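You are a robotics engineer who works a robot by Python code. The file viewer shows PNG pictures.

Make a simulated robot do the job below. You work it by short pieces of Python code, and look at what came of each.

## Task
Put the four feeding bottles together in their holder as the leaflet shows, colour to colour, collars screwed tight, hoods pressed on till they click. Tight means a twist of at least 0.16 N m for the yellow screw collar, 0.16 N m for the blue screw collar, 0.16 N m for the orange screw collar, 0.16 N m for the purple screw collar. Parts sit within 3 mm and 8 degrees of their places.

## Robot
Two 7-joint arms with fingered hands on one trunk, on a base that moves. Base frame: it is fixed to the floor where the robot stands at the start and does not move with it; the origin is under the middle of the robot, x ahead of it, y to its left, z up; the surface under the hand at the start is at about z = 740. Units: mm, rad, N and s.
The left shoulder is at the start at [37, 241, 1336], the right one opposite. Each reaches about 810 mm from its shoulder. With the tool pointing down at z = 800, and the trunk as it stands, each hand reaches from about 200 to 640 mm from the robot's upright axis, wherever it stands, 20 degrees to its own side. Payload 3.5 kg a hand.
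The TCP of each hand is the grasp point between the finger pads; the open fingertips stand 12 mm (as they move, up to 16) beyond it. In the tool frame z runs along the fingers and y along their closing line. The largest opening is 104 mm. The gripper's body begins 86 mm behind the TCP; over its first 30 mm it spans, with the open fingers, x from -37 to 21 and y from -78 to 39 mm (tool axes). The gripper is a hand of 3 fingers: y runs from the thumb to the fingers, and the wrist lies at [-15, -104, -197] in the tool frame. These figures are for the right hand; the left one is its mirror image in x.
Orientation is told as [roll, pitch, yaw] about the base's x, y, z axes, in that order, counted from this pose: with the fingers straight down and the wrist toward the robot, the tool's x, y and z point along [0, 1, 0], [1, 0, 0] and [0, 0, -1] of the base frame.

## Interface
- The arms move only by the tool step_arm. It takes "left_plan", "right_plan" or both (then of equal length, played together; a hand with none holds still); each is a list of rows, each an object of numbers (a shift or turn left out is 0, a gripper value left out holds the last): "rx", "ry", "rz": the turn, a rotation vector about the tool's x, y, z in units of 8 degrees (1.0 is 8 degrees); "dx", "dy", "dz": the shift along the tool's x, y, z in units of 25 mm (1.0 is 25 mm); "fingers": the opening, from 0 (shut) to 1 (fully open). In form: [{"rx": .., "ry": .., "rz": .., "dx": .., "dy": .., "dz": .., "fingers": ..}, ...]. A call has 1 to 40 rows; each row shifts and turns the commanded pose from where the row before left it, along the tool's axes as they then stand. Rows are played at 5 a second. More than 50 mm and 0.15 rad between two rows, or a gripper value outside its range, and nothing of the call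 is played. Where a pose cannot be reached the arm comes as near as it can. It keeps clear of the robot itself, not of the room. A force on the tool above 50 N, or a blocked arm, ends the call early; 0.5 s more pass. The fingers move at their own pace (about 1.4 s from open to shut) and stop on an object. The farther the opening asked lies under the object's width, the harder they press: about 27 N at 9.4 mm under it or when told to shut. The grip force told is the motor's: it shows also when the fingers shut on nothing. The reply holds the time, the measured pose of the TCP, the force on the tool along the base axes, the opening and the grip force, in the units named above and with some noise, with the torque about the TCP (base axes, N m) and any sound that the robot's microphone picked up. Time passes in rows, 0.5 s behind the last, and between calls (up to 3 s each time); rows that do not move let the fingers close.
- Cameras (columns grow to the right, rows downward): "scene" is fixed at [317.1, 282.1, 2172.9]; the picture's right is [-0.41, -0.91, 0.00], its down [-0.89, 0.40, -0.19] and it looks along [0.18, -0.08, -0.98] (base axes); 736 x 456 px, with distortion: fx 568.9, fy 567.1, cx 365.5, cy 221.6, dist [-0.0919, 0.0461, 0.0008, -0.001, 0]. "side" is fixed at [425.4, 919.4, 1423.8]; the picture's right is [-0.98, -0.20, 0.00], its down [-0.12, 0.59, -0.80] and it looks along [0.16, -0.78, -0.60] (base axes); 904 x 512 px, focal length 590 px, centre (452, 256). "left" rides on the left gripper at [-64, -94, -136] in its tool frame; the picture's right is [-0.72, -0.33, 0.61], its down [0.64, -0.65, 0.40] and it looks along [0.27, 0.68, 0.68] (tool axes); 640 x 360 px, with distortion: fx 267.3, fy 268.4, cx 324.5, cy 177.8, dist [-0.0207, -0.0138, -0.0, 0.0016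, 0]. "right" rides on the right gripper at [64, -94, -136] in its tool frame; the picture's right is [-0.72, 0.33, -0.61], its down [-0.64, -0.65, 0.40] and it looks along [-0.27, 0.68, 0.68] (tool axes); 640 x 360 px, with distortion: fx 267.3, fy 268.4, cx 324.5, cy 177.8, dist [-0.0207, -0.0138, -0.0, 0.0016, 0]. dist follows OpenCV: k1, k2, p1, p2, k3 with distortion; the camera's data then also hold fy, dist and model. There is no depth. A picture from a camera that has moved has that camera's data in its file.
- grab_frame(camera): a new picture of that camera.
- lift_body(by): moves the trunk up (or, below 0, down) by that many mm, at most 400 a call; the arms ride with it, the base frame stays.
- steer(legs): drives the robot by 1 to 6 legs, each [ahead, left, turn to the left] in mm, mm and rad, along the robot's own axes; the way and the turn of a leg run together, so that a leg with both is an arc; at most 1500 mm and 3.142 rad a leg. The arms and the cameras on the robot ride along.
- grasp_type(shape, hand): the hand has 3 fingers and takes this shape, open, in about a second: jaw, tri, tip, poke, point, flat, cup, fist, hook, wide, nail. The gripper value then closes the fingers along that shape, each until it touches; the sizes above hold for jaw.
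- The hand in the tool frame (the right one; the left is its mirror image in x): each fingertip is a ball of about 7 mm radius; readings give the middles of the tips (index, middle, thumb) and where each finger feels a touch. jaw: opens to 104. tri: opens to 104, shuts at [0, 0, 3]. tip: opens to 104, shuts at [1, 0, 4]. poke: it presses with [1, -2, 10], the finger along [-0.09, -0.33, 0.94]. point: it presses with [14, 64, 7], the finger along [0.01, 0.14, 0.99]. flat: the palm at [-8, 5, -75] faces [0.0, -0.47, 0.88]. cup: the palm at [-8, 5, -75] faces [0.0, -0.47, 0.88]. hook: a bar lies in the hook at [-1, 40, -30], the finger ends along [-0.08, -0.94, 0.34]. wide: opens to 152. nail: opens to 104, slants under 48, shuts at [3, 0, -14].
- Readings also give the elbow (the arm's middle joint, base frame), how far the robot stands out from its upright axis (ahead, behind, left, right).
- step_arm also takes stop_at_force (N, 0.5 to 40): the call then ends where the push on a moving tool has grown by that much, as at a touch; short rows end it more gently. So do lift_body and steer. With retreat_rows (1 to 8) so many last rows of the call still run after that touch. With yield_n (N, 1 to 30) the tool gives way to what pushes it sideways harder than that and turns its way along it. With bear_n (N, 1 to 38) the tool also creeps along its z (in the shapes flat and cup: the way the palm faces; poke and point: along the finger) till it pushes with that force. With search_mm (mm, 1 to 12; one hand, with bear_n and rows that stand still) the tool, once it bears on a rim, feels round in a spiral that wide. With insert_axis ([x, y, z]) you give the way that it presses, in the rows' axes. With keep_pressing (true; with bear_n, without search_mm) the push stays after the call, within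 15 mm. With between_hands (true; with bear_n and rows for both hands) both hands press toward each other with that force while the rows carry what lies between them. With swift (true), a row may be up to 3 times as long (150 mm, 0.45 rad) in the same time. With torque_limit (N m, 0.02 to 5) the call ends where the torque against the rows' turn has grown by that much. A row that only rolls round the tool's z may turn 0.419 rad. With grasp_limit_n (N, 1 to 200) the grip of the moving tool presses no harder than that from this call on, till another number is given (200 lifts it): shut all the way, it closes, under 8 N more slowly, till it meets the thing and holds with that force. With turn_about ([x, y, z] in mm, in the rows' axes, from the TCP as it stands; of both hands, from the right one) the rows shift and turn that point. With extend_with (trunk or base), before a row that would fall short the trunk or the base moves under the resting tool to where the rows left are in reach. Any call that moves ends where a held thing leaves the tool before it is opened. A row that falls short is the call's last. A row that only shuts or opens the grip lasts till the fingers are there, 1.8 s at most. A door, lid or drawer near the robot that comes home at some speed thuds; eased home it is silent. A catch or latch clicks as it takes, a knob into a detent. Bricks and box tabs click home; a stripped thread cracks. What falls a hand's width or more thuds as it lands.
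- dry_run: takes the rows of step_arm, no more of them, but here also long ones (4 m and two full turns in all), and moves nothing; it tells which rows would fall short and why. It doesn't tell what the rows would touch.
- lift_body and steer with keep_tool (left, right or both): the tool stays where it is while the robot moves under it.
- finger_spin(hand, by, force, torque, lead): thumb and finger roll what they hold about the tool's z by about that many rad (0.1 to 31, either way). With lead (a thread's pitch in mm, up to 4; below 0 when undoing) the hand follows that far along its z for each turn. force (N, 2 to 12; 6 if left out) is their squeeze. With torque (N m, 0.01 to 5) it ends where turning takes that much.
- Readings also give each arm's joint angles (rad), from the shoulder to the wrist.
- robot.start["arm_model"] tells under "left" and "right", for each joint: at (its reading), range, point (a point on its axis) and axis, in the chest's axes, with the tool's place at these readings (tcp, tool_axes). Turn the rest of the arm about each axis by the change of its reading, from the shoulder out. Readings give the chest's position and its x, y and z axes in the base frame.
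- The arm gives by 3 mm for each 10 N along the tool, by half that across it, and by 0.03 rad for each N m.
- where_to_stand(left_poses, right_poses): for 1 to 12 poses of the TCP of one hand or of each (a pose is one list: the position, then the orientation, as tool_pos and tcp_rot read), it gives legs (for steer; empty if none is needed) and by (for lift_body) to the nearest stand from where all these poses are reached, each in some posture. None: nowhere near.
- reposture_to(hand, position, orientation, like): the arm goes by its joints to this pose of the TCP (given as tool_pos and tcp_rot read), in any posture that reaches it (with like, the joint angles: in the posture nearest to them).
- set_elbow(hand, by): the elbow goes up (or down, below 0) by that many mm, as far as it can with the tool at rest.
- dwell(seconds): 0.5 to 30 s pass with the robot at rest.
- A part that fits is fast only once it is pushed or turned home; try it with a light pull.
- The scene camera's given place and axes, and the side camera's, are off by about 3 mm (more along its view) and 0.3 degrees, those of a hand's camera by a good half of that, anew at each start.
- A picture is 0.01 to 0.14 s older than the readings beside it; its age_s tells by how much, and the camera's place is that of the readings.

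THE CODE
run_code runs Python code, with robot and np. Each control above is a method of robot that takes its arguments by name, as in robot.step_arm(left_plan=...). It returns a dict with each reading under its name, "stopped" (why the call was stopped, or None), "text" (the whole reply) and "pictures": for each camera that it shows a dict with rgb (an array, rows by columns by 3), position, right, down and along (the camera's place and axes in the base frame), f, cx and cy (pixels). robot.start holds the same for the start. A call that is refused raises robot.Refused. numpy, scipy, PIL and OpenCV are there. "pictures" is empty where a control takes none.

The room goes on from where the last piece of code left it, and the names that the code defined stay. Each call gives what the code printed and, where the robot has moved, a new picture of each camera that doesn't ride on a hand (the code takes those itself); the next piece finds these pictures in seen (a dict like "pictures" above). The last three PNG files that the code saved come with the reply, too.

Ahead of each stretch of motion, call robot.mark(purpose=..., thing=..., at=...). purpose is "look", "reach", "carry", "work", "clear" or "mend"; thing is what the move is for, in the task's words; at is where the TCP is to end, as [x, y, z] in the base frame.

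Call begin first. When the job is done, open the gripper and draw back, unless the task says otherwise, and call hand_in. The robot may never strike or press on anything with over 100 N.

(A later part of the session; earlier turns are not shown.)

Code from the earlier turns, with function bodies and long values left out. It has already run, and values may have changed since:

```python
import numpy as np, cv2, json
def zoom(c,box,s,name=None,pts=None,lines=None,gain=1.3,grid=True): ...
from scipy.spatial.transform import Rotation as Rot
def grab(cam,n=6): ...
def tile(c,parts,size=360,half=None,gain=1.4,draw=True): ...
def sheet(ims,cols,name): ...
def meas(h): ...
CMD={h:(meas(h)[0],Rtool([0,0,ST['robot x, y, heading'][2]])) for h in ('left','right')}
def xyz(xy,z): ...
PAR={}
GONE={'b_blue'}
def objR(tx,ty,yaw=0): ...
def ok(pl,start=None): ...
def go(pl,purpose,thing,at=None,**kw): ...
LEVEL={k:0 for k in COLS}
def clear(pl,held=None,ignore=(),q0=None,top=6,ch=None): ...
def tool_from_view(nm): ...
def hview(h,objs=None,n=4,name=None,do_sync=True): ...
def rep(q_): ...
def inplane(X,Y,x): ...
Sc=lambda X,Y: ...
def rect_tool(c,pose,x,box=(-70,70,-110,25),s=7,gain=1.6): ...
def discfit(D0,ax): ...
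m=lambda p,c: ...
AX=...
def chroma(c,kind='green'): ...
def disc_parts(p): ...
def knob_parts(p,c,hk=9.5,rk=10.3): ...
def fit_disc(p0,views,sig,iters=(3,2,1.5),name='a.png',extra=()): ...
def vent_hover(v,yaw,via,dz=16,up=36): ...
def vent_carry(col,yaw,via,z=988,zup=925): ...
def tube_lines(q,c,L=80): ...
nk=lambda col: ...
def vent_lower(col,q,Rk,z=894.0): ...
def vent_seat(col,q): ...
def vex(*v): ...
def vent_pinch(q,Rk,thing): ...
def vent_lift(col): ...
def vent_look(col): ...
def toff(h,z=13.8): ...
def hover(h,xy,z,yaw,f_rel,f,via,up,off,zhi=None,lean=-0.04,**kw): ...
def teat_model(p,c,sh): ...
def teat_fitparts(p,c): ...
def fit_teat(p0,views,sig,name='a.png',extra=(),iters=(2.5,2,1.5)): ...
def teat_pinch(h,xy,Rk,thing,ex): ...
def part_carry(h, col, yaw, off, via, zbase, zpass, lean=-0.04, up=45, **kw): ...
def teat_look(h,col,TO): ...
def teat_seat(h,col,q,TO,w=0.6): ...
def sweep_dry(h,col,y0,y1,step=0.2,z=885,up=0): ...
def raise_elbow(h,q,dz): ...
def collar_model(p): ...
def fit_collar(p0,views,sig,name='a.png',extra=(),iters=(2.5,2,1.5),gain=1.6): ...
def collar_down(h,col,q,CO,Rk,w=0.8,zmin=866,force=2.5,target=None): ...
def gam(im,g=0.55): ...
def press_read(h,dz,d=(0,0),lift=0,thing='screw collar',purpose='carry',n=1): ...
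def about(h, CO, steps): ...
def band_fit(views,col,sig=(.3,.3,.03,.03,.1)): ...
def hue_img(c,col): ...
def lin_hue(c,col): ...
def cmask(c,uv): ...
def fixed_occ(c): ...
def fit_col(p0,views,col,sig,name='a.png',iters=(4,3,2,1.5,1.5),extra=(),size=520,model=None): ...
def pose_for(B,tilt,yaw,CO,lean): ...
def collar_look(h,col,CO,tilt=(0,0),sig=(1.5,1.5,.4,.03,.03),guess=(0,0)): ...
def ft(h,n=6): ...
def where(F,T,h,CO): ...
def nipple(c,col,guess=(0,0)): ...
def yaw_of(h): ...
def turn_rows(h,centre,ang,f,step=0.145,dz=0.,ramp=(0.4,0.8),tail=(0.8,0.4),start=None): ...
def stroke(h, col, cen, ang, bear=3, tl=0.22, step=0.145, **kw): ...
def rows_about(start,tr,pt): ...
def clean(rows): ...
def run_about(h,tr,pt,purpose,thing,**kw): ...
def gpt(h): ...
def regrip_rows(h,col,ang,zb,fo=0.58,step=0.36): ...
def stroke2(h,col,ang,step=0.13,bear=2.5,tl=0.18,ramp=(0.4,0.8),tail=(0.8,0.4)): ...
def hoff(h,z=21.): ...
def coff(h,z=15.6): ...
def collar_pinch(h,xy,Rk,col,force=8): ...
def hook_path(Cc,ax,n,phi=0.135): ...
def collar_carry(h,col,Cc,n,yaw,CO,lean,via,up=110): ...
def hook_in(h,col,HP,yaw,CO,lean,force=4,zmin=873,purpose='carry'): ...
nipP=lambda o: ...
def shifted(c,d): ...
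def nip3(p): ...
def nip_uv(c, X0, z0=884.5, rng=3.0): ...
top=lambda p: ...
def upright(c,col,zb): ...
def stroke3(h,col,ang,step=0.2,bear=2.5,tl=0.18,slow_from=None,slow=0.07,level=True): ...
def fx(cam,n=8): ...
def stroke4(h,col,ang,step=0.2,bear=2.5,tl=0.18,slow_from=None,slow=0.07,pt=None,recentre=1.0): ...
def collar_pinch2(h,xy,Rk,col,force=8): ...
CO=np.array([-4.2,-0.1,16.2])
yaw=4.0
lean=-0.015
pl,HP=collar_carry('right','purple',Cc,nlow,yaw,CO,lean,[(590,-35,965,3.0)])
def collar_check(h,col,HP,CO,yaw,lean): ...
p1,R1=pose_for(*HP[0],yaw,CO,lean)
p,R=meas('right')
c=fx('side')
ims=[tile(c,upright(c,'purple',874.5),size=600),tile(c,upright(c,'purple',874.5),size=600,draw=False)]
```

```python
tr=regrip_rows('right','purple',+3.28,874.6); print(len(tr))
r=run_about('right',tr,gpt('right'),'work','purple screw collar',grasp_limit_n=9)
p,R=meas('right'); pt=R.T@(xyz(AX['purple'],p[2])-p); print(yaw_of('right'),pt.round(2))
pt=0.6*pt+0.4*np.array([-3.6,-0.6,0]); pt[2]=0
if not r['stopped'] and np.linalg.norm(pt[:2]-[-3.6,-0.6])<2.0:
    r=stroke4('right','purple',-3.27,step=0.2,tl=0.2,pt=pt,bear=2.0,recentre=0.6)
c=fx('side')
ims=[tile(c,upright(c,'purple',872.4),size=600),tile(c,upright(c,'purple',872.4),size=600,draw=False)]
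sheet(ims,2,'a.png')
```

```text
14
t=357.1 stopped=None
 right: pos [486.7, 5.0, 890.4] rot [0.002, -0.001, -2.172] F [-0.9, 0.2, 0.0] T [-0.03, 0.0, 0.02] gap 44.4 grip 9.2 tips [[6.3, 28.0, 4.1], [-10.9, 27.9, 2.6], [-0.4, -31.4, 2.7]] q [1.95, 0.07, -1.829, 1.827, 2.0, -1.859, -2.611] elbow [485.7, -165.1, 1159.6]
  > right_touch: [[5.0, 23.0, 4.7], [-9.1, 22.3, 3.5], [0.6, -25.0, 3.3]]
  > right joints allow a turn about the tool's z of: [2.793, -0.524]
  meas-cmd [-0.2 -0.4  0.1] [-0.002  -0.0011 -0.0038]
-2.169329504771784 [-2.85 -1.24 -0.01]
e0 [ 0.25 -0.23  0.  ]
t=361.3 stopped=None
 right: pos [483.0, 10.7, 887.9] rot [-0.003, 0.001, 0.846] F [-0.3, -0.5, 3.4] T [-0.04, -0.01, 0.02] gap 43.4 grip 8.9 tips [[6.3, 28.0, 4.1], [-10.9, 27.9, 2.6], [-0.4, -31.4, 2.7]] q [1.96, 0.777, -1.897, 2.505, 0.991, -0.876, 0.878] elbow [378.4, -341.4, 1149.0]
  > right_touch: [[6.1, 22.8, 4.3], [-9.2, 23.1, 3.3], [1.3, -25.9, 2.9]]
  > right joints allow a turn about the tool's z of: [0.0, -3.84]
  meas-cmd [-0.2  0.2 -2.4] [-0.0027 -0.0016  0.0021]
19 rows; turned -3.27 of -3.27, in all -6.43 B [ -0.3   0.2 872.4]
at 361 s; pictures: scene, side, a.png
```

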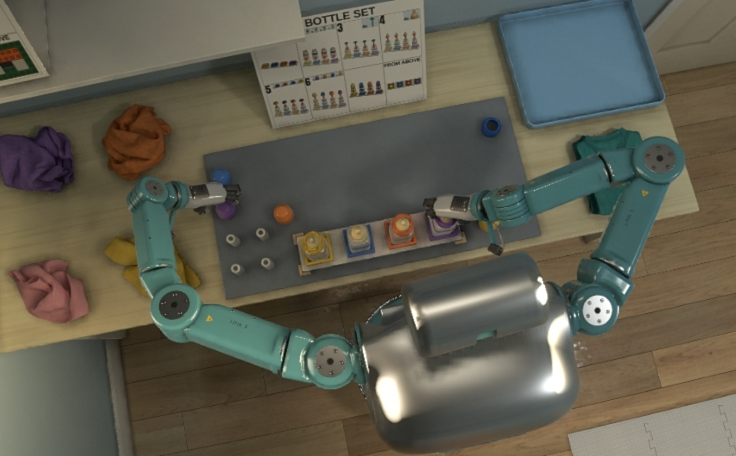

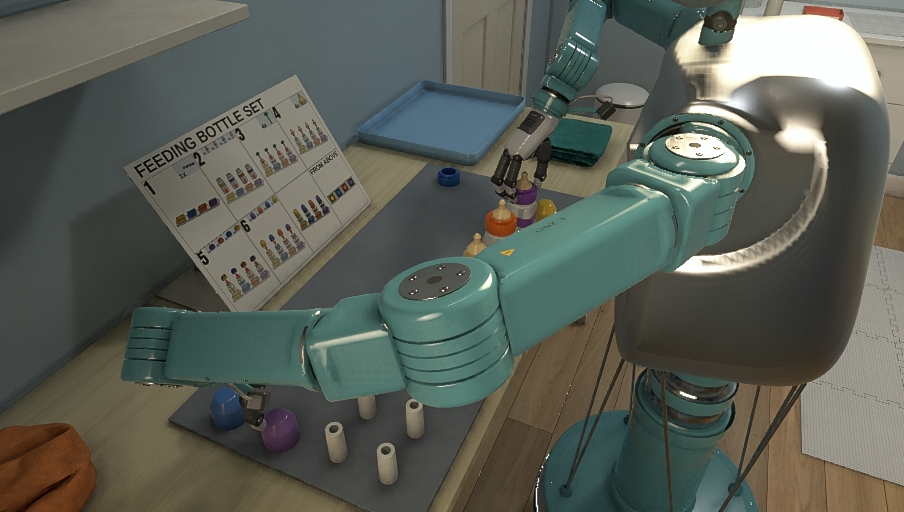

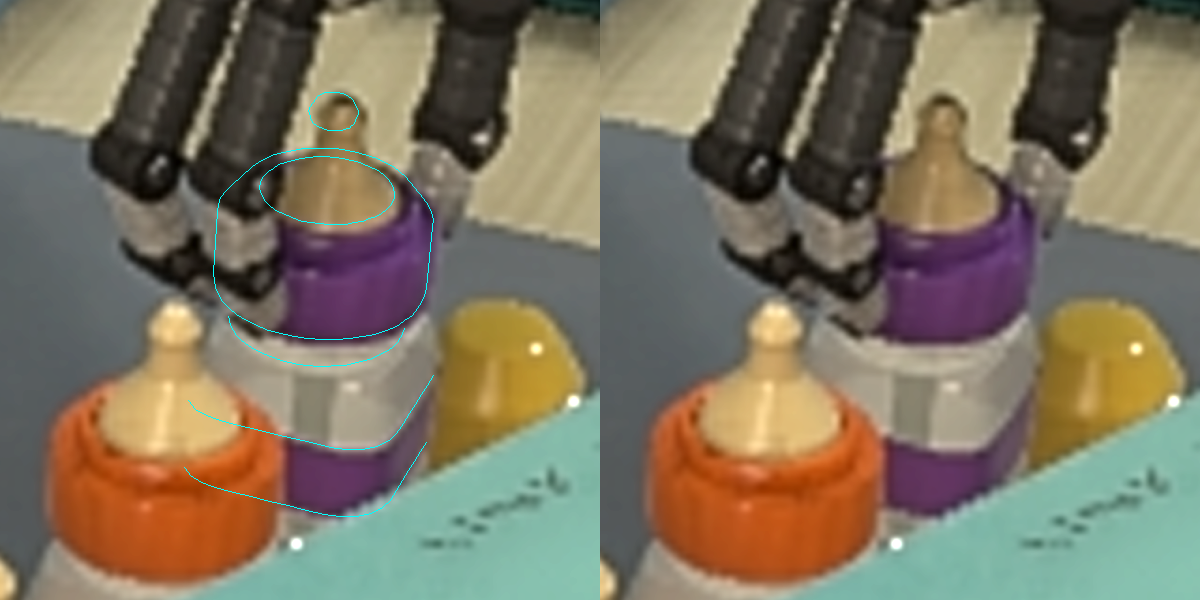

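```python
for a_ in (3.45,3.35,3.28):
    tr=regrip_rows('right','purple',a_,872.4)
    if ok({'right':tr}): break
print(a_,len(tr))
r=run_about('right',tr,gpt('right'),'work','purple screw collar',grasp_limit_n=9)
p,R=meas('right'); pt=R.T@(xyz(AX['purple'],p[2])-p); print(yaw_of('right'),pt.round(2))
pt=0.5*pt+0.5*np.array([-3.9,-0.5,0]); pt[2]=0
if not r['stopped'] and np.linalg.norm(pt[:2]-[-3.6,-0.6])<2.0:
    r=stroke4('right','purple',-(a_-0.03),step=0.2,slow_from=2.45,slow=0.08,tl=0.16,pt=pt,bear=2.0,recentre=0.6)
c=fx('side')
ims=[tile(c,upright(c,'purple',870.3),size=600),tile(c,upright(c,'purple',870.3),size=600,draw=False)]
sheet(ims,2,'a.png')
```

```text
3.45 15
t=366.7 stopped=None
 right: pos [487.8, 7.1, 888.3] rot [-0.002, 0.0, -1.992] F [-0.3, 0.0, -0.4] T [-0.05, -0.03, 0.02] gap 43.8 grip 9.5 tips [[6.3, 28.0, 4.1], [-11.3, 28.4, 3.5], [-0.6, -30.3, 2.4]] q [1.946, 0.056, -1.822, 1.873, 1.922, -1.885, -2.724] elbow [487.5, -163.0, 1157.7]
  > right_touch: [[4.5, 23.7, 4.1], [-9.4, 23.5, 3.4], [-0.4, -24.8, 3.5]]
  > right joints allow a turn about the tool's z of: [2.967, -0.349]
  meas-cmd [0.5 1.3 0.2] [ 0.0008  0.0018 -0.0048]
-1.9886297148908987 [-2.73  0.64  0.01]
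e0 [0.67 0.18 0.  ]
t=371.6 stopped=stopped in row 20 (right hand): the torque grew by the amount asked; the commanded pose is now the measured one
 right: pos [481.6, 8.8, 884.8] rot [-0.001, -0.002, 1.393] F [0.4, 0.2, 0.5] T [-0.04, 0.01, 0.19] gap 42.2 grip 8.6 tips [[7.0, 26.1, 3.6], [-11.4, 28.3, 3.5], [-1.3, -30.7, 3.6]] q [1.957, 0.796, -1.895, 2.307, 1.639, -0.703, -0.176] elbow [369.1, -344.6, 1147.9]
  > right_touch: [[4.7, 22.5, 3.7], [-9.8, 23.6, 3.2], [-0.1, -25.4, 3.1]]
  > right joints allow a turn about the tool's z of: [0.524, -3.316]
  > stopped in row 20 (right hand): the torque grew by the amount asked; the commanded pose is now the measured one
  meas-cmd [-0.6 -0.8 -3.4] [ 0.0014 -0.0018  0.5184]
26 rows; turned -2.90 of -3.42, in all -9.34 B [ -0.2   0.7 869.3]
at 372 s; pictures: scene, side, a.png
```

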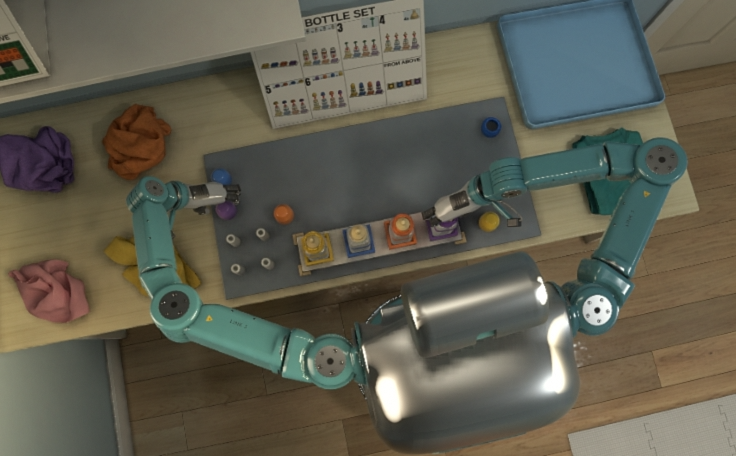

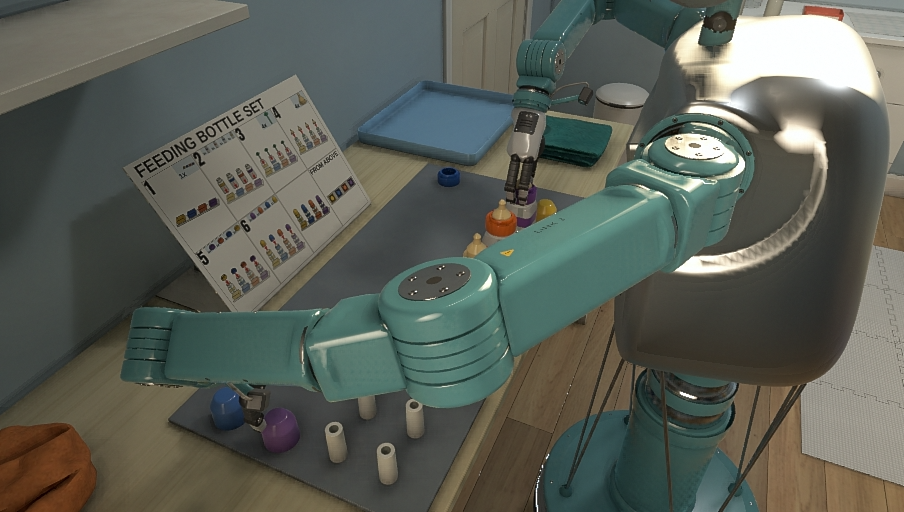

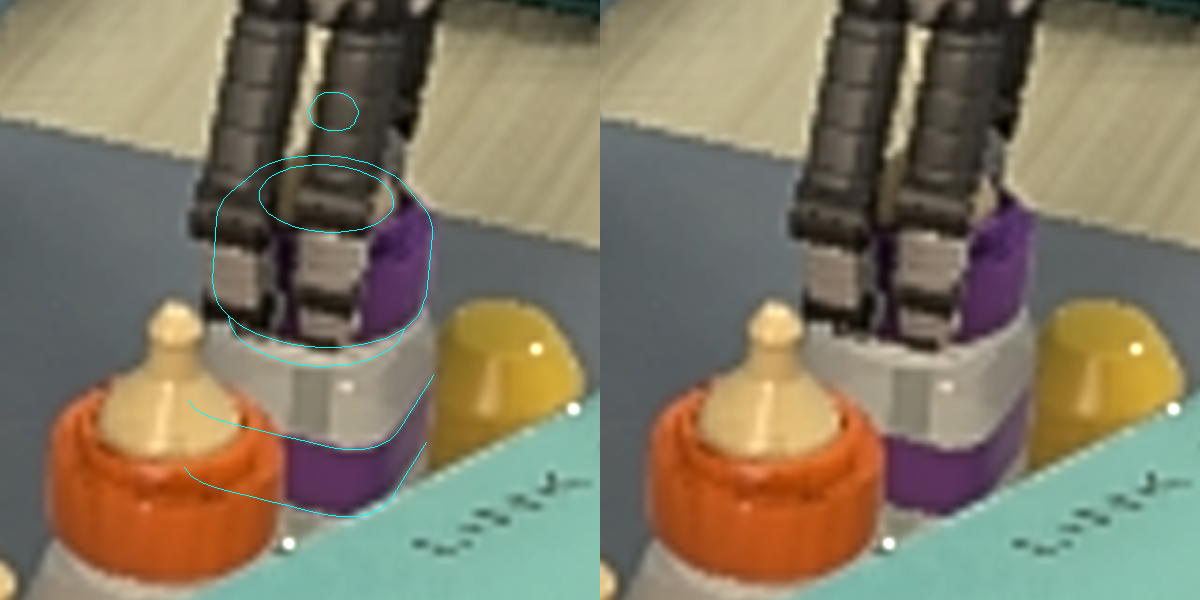

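```python
r=stroke2('right','purple',-0.1,step=0.025,bear=None,tl=None,ramp=(),tail=())
F,T=ft('right',1)
```

```text
t=372.6 stopped=None
 right: pos [481.1, 8.6, 884.9] rot [0.001, 0.003, 1.295] F [0.4, -0.6, 0.3] T [0.06, 0.01, 0.27] gap 42.2 grip 8.9 tips [[7.0, 26.1, 3.6], [-11.4, 28.3, 3.5], [-1.3, -30.7, 3.6]] q [1.965, 0.803, -1.906, 2.347, 1.51, -0.695, 0.021] elbow [368.4, -347.7, 1148.0]
  > right_touch: [[4.1, 22.1, 4.1], [-10.7, 23.2, 4.7], [-0.9, -24.5, 3.4]]
  > right joints allow a turn about the tool's z of: [0.349, -3.491]
  meas-cmd [-0.6 -0.5  0.1] [-0.0044  0.0031  0.002 ]
turned -0.10 of -0.10, in all -9.43
F [-0.11 -0.22  0.26] [0.3] T [-0.02  0.04  0.25] sd [0. 0. 0.] t 373.1
at 373 s; pictures: scene, side
```

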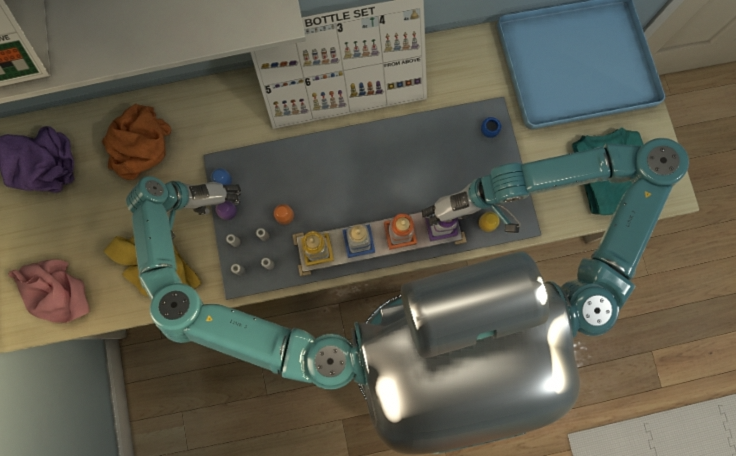

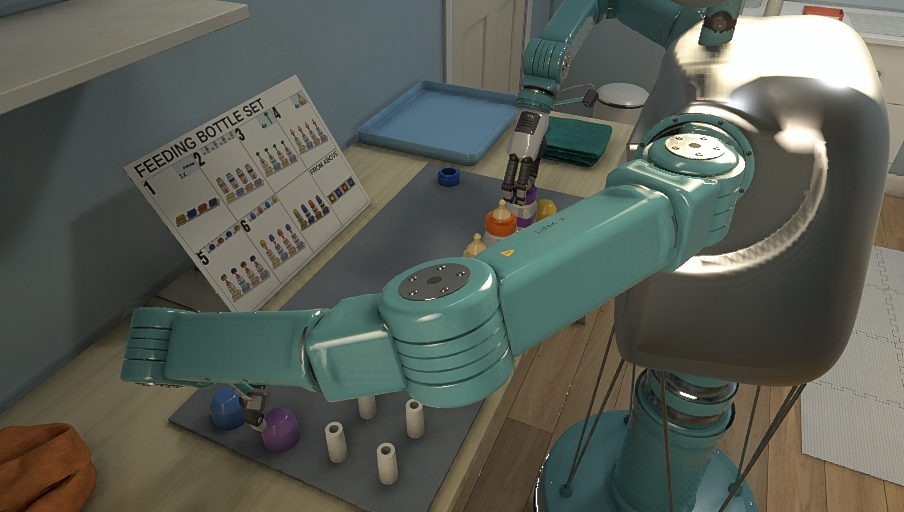

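```python
LEVEL['purple']=4
for yw in [2.3,2.0,1.8]:
    pl,Rk,tp=hover('right',PAR['c_blue'],806,yw,0.58,0.58,[(530,-50,950)],68,coff('right'),lean=-0.015)
    pl2={'right':pl['right']+[(tp+[0,0,14],Rk,0.58),(tp,Rk,0.58)]}
    print(yw); qe=clear(pl2); print(ok(pl2))
```

```text
2.3
right rows 18 ikerr 29.3 end q [ 1.55  0.15 -1.73  0.07  2.11 -1.88 -2.58] elbow [ 469. -207. 1046.] min elbow z 1046
    [('tip', 'A_purple', 2, 0), ('tip', 'c_blue', 3, 16), ('thumb', 'A_purple', 6, 0), ('thumb', 'c_blue', 6, 17), ('fing', 'c_blue', 11, 17), ('fing', 'A_purple', 12, 0)]
DRY: right hand would fall short: row 13, 14, 17 (row 13: joint 6 at its end (1 is at the shoulder); short by 6.0 mm and 0.017 rad; the last pose is in reach with the trunk moved by -150.0 mm; with extend_with the robot looks for a place from which the rows are in reach)
False
2.0
right rows 17 ikerr 13.1 end q [ 1.52  0.22 -1.7   0.13  2.21 -1.76 -2.34] elbow [ 459. -228. 1041.] min elbow z 1041
    [('tip', 'A_purple', 2, 0), ('tip', 'c_blue', 3, 15), ('thumb', 'A_purple', 6, 0), ('thumb', 'c_blue', 6, 16), ('fing', 'c_blue', 11, 16), ('fing', 'A_purple', 12, 0)]
DRY: right hand would fall short: row 16, 17 (row 16: the arm is stretched; short by 26.0 mm and 0.0 rad; the last pose is in reach with the trunk moved by -100.0 mm; with extend_with the robot looks for a place from which the rows are in reach)
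False
1.8
right rows 17 ikerr 0.3 end q [ 1.52  0.36 -1.69  0.35  2.27 -1.6  -2.11] elbow [ 450. -244. 1039.] min elbow z 1039
    [('tip', 'A_purple', 2, 0), ('tip', 'c_blue', 3, 15), ('thumb', 'A_purple', 6, 0), ('thumb', 'c_blue', 6, 16), ('fing', 'c_blue', 11, 16), ('fing', 'A_purple', 12, 0)]
True
at 373 s; pictures: scene, side
```

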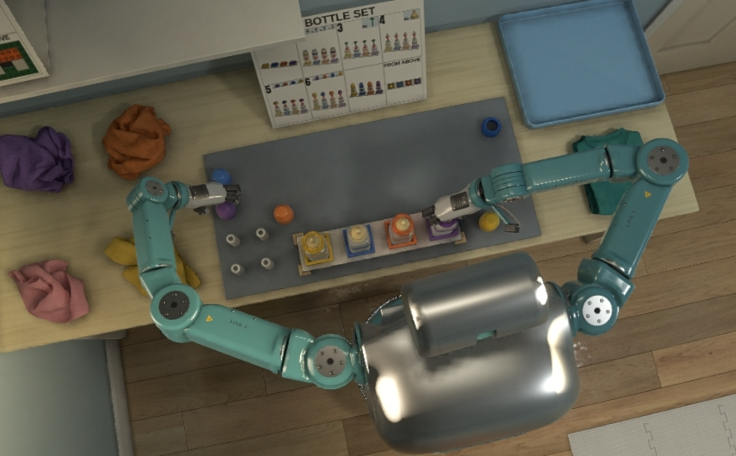

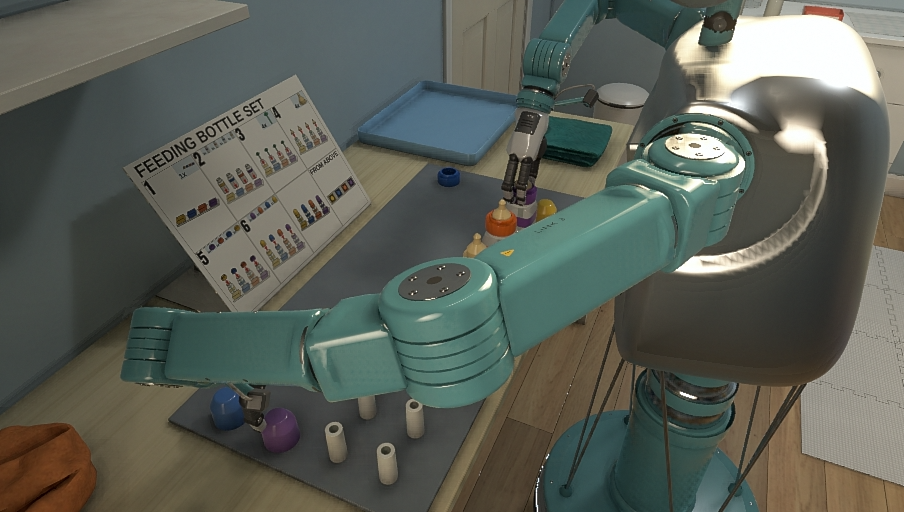

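```python
pl,Rk,tp=hover('right',PAR['c_blue'],806,1.55,0.58,0.58,[(530,-50,950)],68,coff('right'),lean=-0.015)
pl2={'right':pl['right']+[(tp+[0,0,14],Rk,0.58),(tp,Rk,0.58)]}; clear(pl2); assert ok(pl2)
r=go(pl,'reach','blue screw collar',at=tp)
c,nm=hview('right',n=6,objs=vex('c_blue'),do_sync=False)
q=fit_col([*PAR['c_blue'],749.3,0,0],[c],'blue',(2.5,2.5,.2,.003,.003)); pv,Rv=tool_from_view(nm)
print(q.round(2),'view-cmd',(pv-CMD['right'][0]).round(2),'rel (view)',(q[:3]-pv).round(2),'rel planned',(xyz(PAR['c_blue'],749.3)-CMD['right'][0]).round(2))
```

```text
right rows 17 ikerr 0.3 end q [ 1.53  0.57 -1.69  0.75  2.3  -1.33 -1.78] elbow [ 415. -299. 1048.] min elbow z 1048
    [('tip', 'A_purple', 2, 0), ('tip', 'c_blue', 3, 15), ('thumb', 'A_purple', 6, 0), ('thumb', 'c_blue', 6, 16), ('fing', 'c_blue', 11, 16), ('fing', 'A_purple', 12, 0)]
t=377.3 stopped=None
 right: pos [663.8, -232.7, 806.4] rot [0.002, -0.017, 1.542] F [0.5, -1.1, -0.6] T [-0.04, -0.01, 0.02] gap 61.8 grip 0.1 tips [[5.6, 37.0, 4.3], [-10.6, 36.8, 4.3], [-0.8, -38.2, 3.3]] q [1.597, 0.648, -1.648, 0.881, 2.257, -1.356, -1.679] elbow [403.4, -315.8, 1068.0]
  > right joints allow a turn about the tool's z of: [1.047, -0.349]
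  right meas-cmd [-1.5 -2.8  0.4] [ 0.002   0.0019 -0.008 ]
right110 170 mad 0.26 [-0.53  0.27 -0.52] [-1.3 -0.1  0.8]
[ 668.46 -230.67  749.25   -0.01   -0.  ] view-cmd [-2.77 -1.65  0.25] rel (view) [  6.36   1.75 -57.12] rel planned [  3.34   0.2  -56.82]
at 377 s; pictures: scene, side, a.png
```

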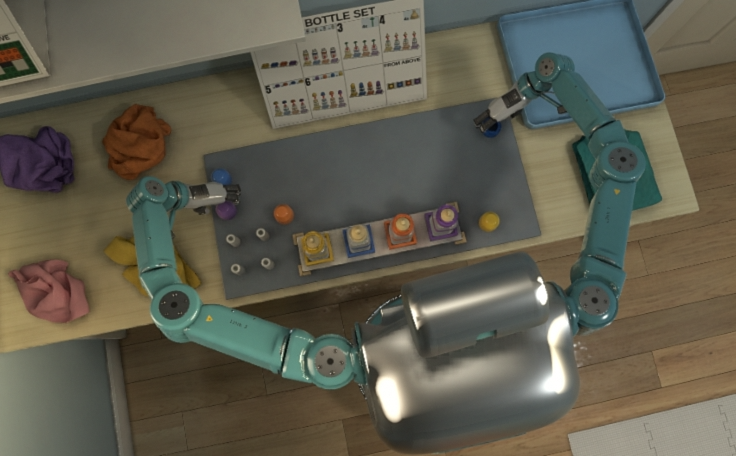

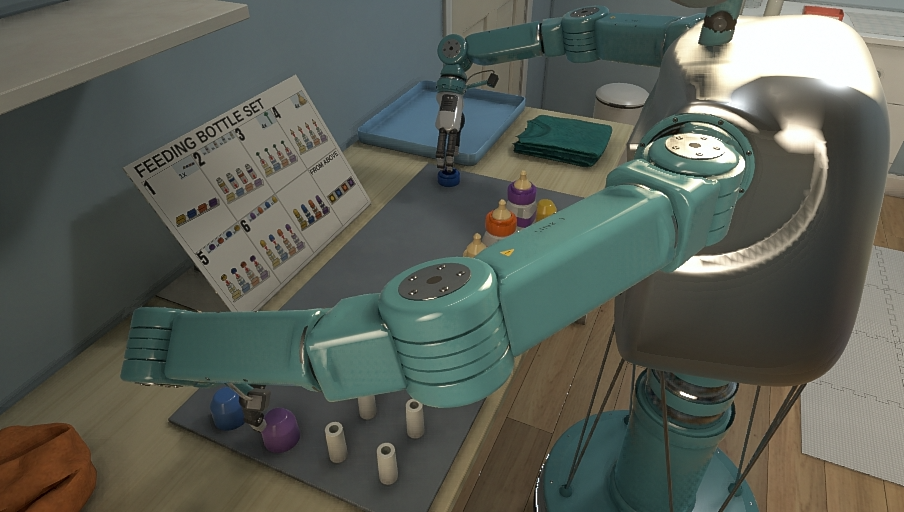

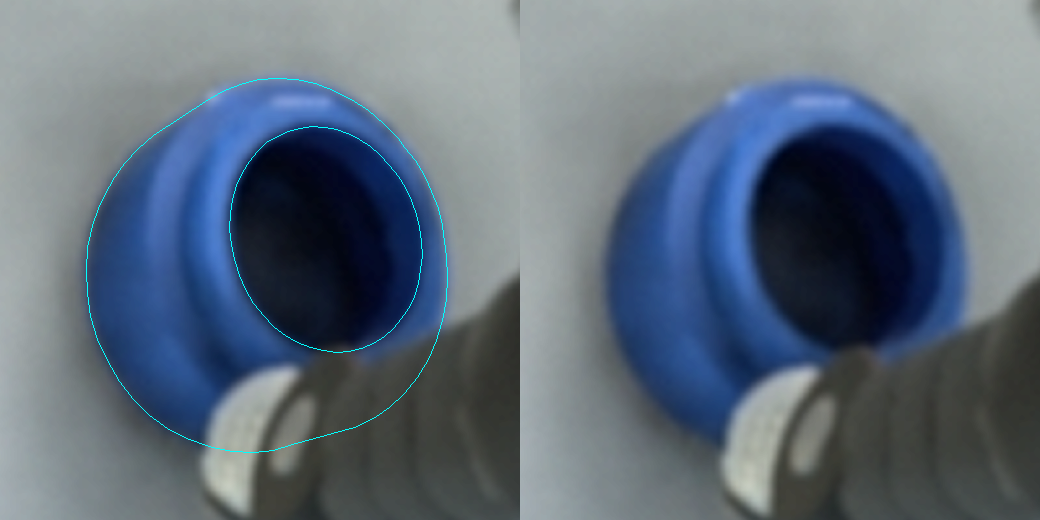

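```python
q=collar_pinch2('right',PAR['c_blue']+[3.0,1.5],Rk,'blue')
```

```text
t=380.1 stopped=None
 right: pos [667.7, -229.7, 765.5] rot [0.002, -0.017, 1.542] F [0.0, 0.3, -0.2] T [0.0, -0.01, 0.01] gap 43.7 grip 7.9 tips [[5.7, 27.8, 4.4], [-11.0, 28.0, 3.9], [0.3, -32.6, 2.6]] q [1.51, 0.569, -1.623, 0.744, 2.243, -1.342, -1.765] elbow [415.4, -298.6, 1041.9]
  > left_mean force: [-0.12, 0.13, 0.1]
  > right_mean force: [0.0, -0.28, 0.01]
  > right_touch: [[5.3, 22.7, 3.1], [-7.6, 23.0, 4.0], [-0.2, -26.0, 3.6]]
  > right joints allow a turn about the tool's z of: [0.873, -0.175]
  right meas-cmd [-0.6 -1.3  0.6] [ 0.002   0.0019 -0.008 ]
right111 82 mad 0.27 [0.11 0.24 0.06] [-1.4  0.4  0.6]
[ 668.464 -229.468  749.273   -0.004   -0.002] view-cmd [-1.14  0.64 -0.53] in tool [-1.54 -1.47 15.26] [ 0.006  0.014 -1.   ]
at 380 s; pictures: scene, side, a.png
```

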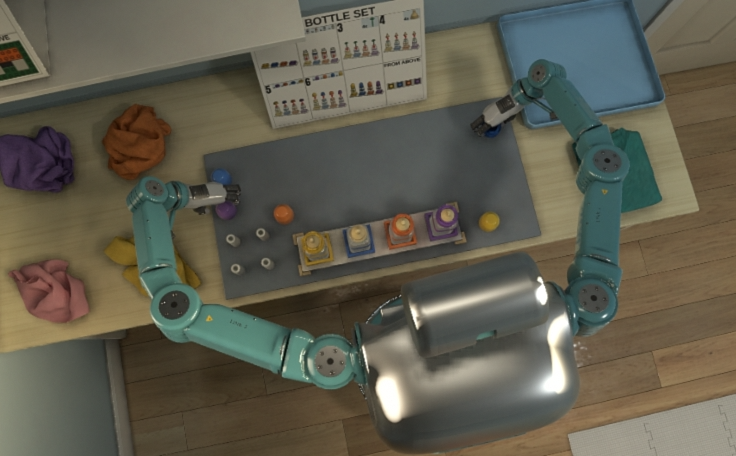

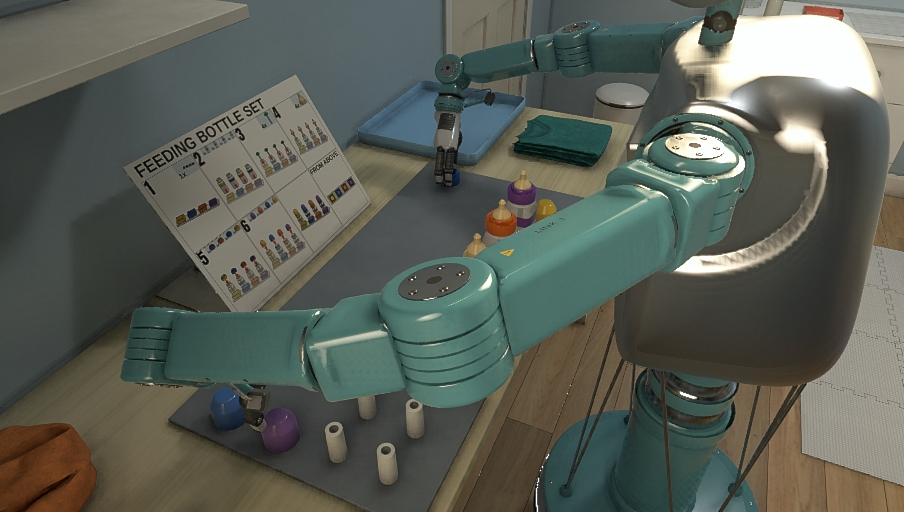

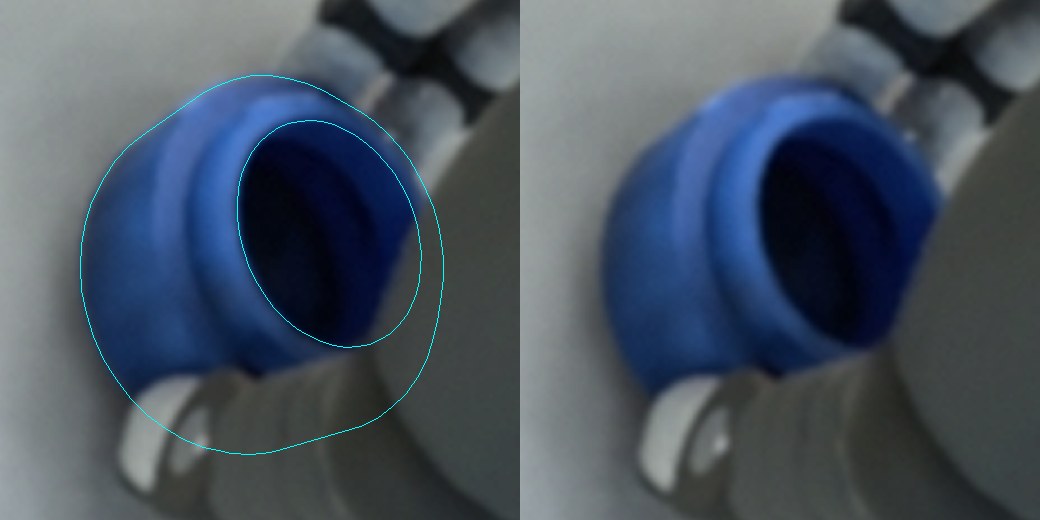

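```python
GONE.add('c_blue')
CO=np.array([-1.6,-0.9,16.0]); lean=-0.014; Cc=AX['blue'].copy()
for yaw in (2.95,2.85,2.7,2.55):
    nlow=-np.array([np.cos(yaw),np.sin(yaw)])
    pl,HP=collar_carry('right','blue',Cc,nlow,yaw,CO,lean,[(590,60,965,2.35)])
    ex=[(*pose_for(b,t,yaw,CO,lean),0.0) for b,t in (HP[5],HP[9],HP[-1])]
    print(yaw); clear({'right':pl['right']+ex},held=(26,17,44)); print(ok({'right':pl['right']+ex}))
```

```text
2.95
right rows 24 ikerr 19.2 end q [ 1.7  -0.38 -1.57  0.92  2.13 -1.73 -1.81] elbow [ 484.  -28. 1096.] min elbow z 1048
    [('held', 'A_blue', -32, 22), ('tip', 'A_blue', 0, 23), ('thumb', 'A_blue', 4, 23), ('fing', 'A_blue', 9, 23), ('palm', 'A_blue', 24, 23), ('held', 'A_orange', 31, 14)]
DRY: right hand would fall short: row 17, 18 (row 17: joint 2 at its end (1 is at the shoulder); short by 4.0 mm and 0.017 rad; another posture of the arm reaches the last pose; with extend_with the robot looks for a place from which the rows are in reach)
False
2.85
right rows 24 ikerr 0.2 end q [ 1.75 -0.34 -1.64  0.99  2.23 -1.62 -1.75] elbow [ 488.  -42. 1107.] min elbow z 1048
    [('held', 'A_blue', -32, 22), ('tip', 'A_blue', 0, 23), ('thumb', 'A_blue', 4, 23), ('fing', 'A_blue', 9, 23), ('palm', 'A_blue', 24, 23), ('held', 'A_orange', 31, 14)]
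True
2.7
right rows 24 ikerr 0.2 end q [ 1.75 -0.27 -1.64  1.09  2.24 -1.51 -1.6 ] elbow [ 492.  -62. 1107.] min elbow z 1048
    [('held', 'A_blue', -32, 22), ('tip', 'A_blue', 0, 23), ('thumb', 'A_blue', 4, 23), ('fing', 'A_blue', 9, 23), ('palm', 'A_blue', 24, 23), ('held', 'A_orange', 31, 14)]
True
2.55
right rows 24 ikerr 0.2 end q [ 1.76 -0.21 -1.64  1.19  2.24 -1.39 -1.46] elbow [ 494.  -81. 1109.] min elbow z 1048
    [('held', 'A_blue', -32, 22), ('tip', 'A_blue', 0, 23), ('thumb', 'A_blue', 4, 23), ('fing', 'A_blue', 10, 23), ('palm', 'A_blue', 24, 23), ('held', 'A_orange', 31, 14)]
True
at 380 s; pictures: scene, side
```

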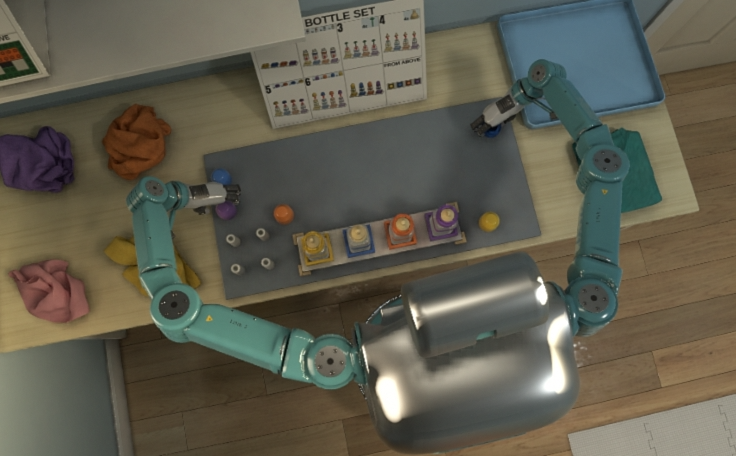

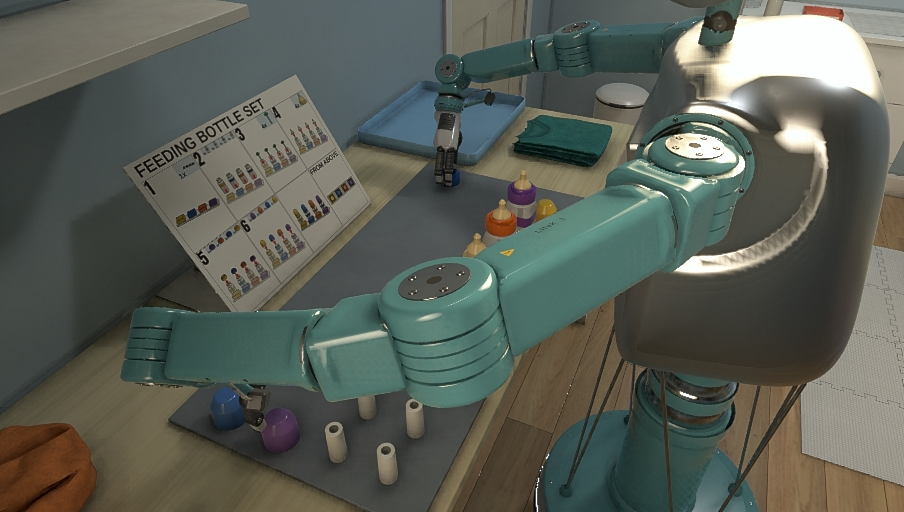

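```python
yaw=2.8; nlow=-np.array([np.cos(yaw),np.sin(yaw)])
pl,HP=collar_carry('right','blue',Cc,nlow,yaw,CO,lean,[(590,60,965,2.35)])
r=go(pl,'carry','blue screw collar')
c,s,cr,q,q2=collar_check('right','blue',HP,CO,yaw,lean)
B,t=HP[0]; P=collar_model([*B,*t])+nip3([*AX['blue'],884.5])
sheet([tile(v,P,size=500,draw=d,gain=g) for v,g in ((c,1.3),(s,1.3),(cr,2)) for d in (True,False)],2,'c.png')
```

```text
t=384.8 stopped=None
 right: pos [535.7, 209.3, 908.3] rot [-0.004, -0.147, 2.796] F [0.5, 0.4, -0.8] T [0.0, -0.01, 0.02] gap 43.1 grip 8.1 tips [[5.2, 28.4, 4.6], [-10.6, 26.9, 4.2], [1.3, -31.4, 2.9]] q [1.74, -0.353, -1.63, 0.846, 2.347, -1.698, -1.789] elbow [486.8, -36.6, 1104.9]
  > right_touch: [[6.5, 23.0, 4.4], [-8.0, 22.3, 4.0], [1.2, -25.4, 3.3]]
  > right joints allow a turn about the tool's z of: [2.094, 0.0]
  right meas-cmd [0.9 0.2 0. ] [ 0.0029 -0.0036 -0.0046]
side: seen-plan [ 1.   -1.04  0.28] [0. 0.]
kin: meas-plan [0.97 0.23 0.02]
right112 264 mad 0.33 [-1.13 -0.39 -0.37] [-0.6 -1.4  1.9]
hand: seen-plan [-0.39 -0.62 -0.66] [-0.002 -0.016] in tool [-1.6  -1.25 15.96] [ 0.012  0.01  -1.   ] nipple [0.59 0.54]
at 385 s; pictures: scene, side, a.png, b.png, c.png
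```

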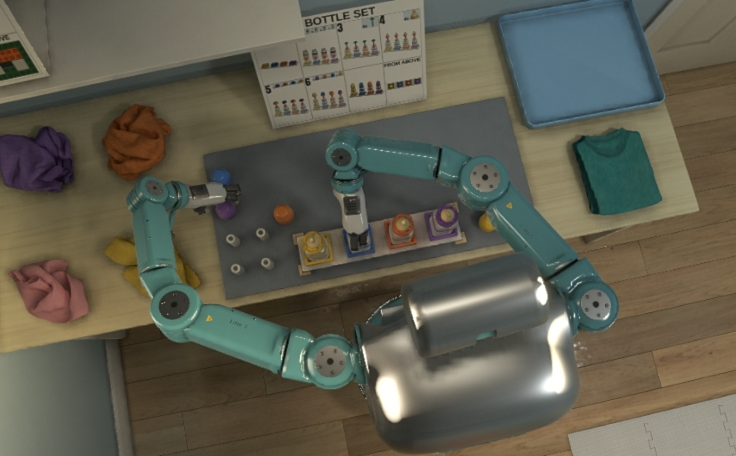

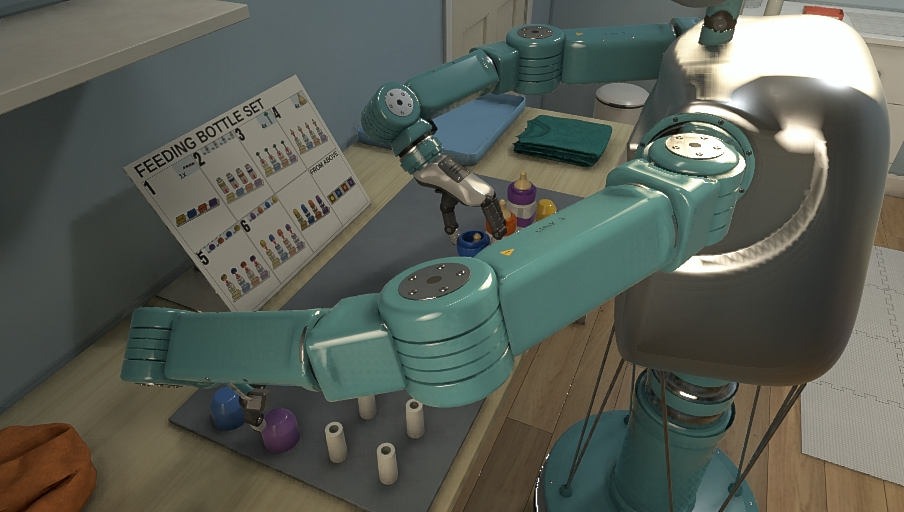

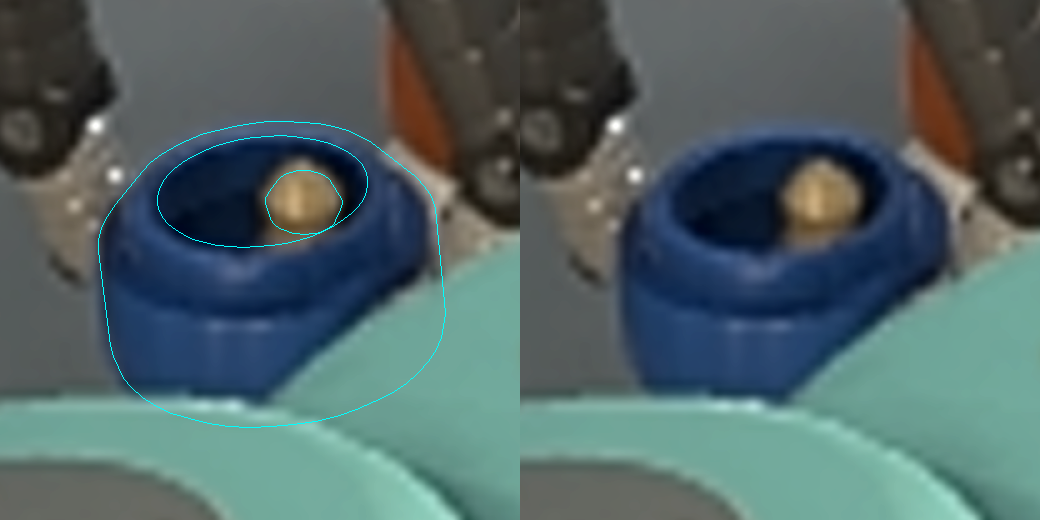

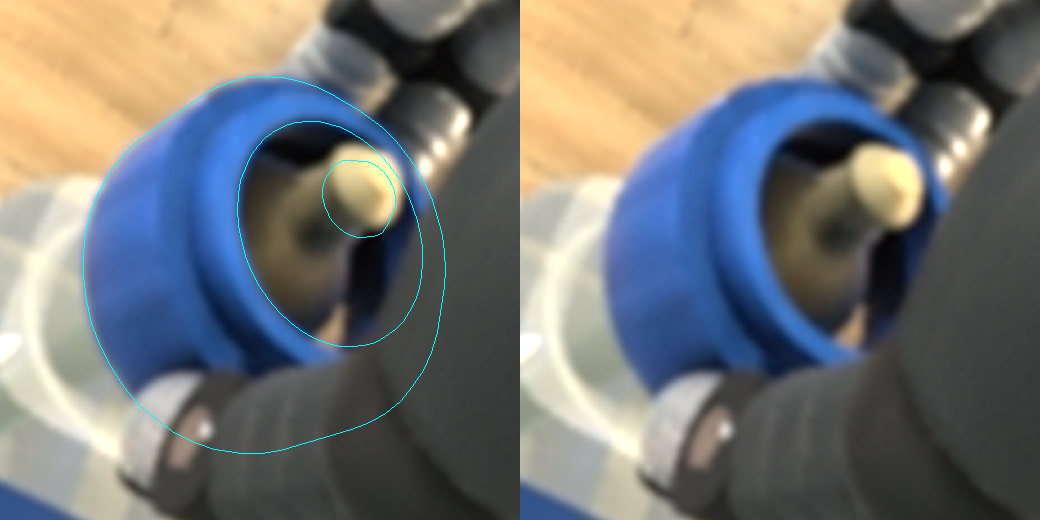

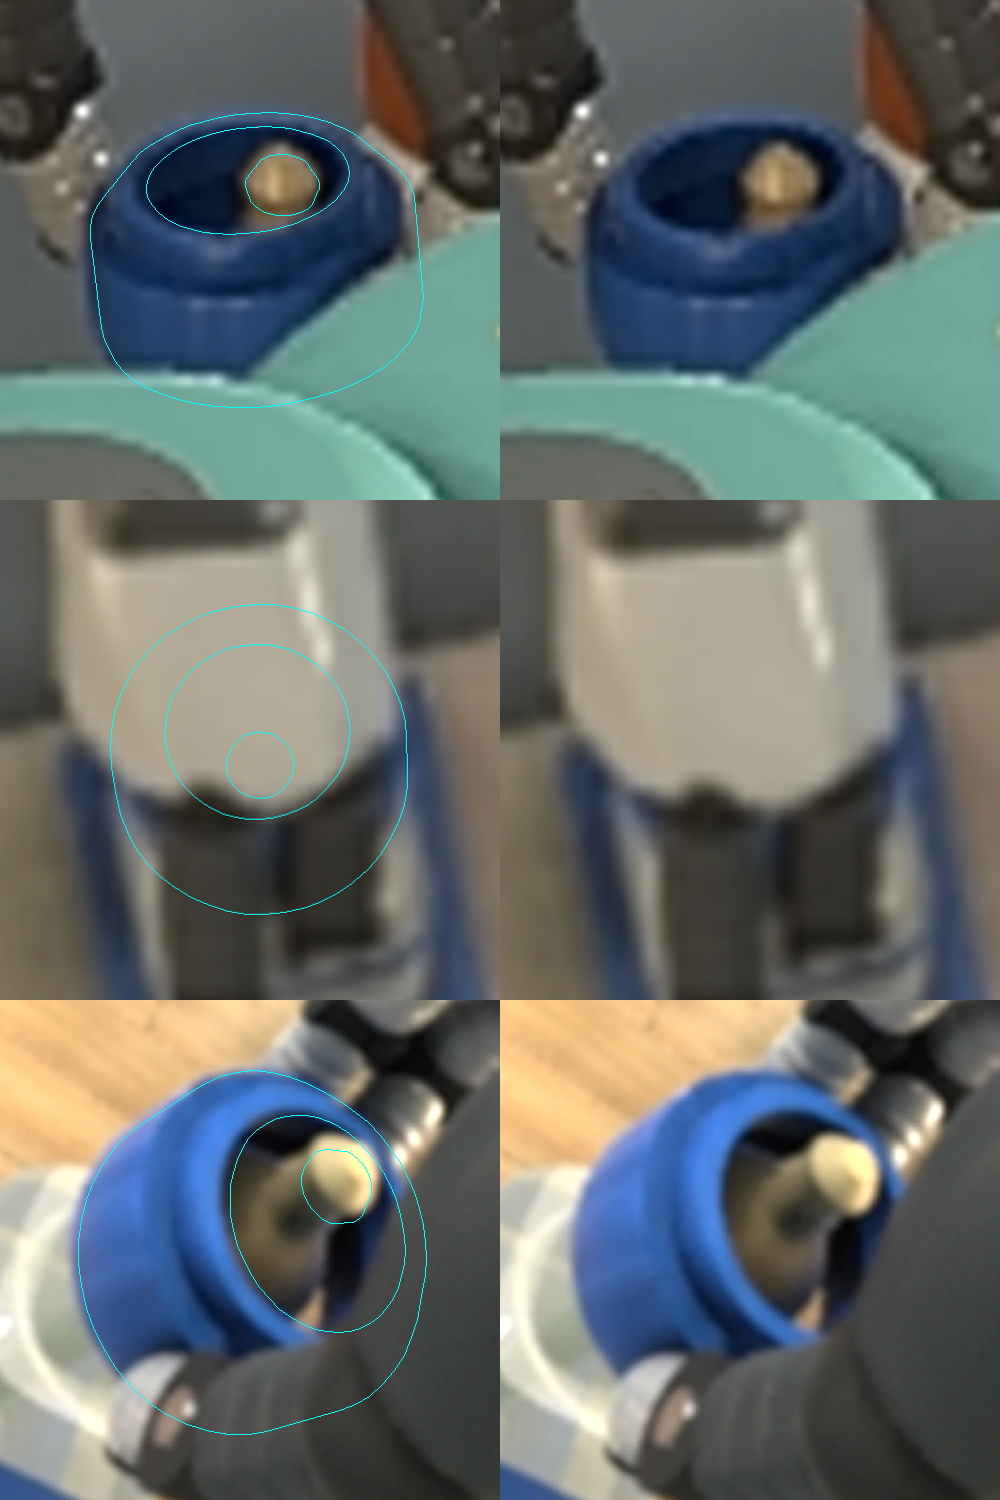

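```python
p1,R1=pose_for(*HP[0],yaw,CO,lean); CMD['right']=(p1+[0.8,-0.25,-0.1],Rot.from_rotvec([0.0015,-0.002,-0.002]).as_matrix()@R1)
r=hook_in('right','blue',HP,yaw,CO,lean)
p,R=meas('right'); print('B',(p+R@CO-xyz(AX['blue'],0)).round(1))
c=fx('side')
ims=[tile(c,upright(c,'blue',876.5),size=600),tile(c,upright(c,'blue',876.5),size=600,draw=False)]
sheet(ims,2,'a.png')
zoom(grab('right',4),(0,0,640,360),2,'b.png',grid=False,gain=1.6);
```

```text
[890.3, 888.7, 888.2, 887.6, 886.8, 885.5, 883.9, 882.6, 881.2, 879.8, 878.4, 877.3, 876.0, 874.5, 873.0]
t=388.4 stopped=stopped in row 15 (right hand): the force on the tool changed by as much as was asked; the commanded pose now lies on the row's line, as far along as the tool got
 right: pos [530.0, 211.2, 890.8] rot [0.004, -0.017, 2.802] F [0.1, 0.7, 1.2] T [0.01, 0.04, 0.0] gap 43.5 grip 8.1 tips [[5.5, 27.1, 3.7], [-10.6, 26.9, 4.2], [-0.1, -32.4, 2.7]] q [1.73, -0.321, -1.613, 1.012, 2.201, -1.607, -1.688] elbow [489.6, -46.6, 1098.7]
  > right_touch: [[5.0, 21.3, 4.2], [-8.1, 22.5, 4.4], [0.5, -27.1, 2.6]]
  > right joints allow a turn about the tool's z of: [1.396, -0.175]
  > stopped in row 15 (right hand): the force on the tool changed by as much as was asked; the commanded pose now lies on the row's line, as far along as the tool got
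  right meas-cmd [-0.4  0.5  1.8] [-0.0028  0.0042  0.0021]
  CMD reset
B [ -0.5   0.5 874.8]
at 388 s; pictures: scene, side, a.png, b.png
```

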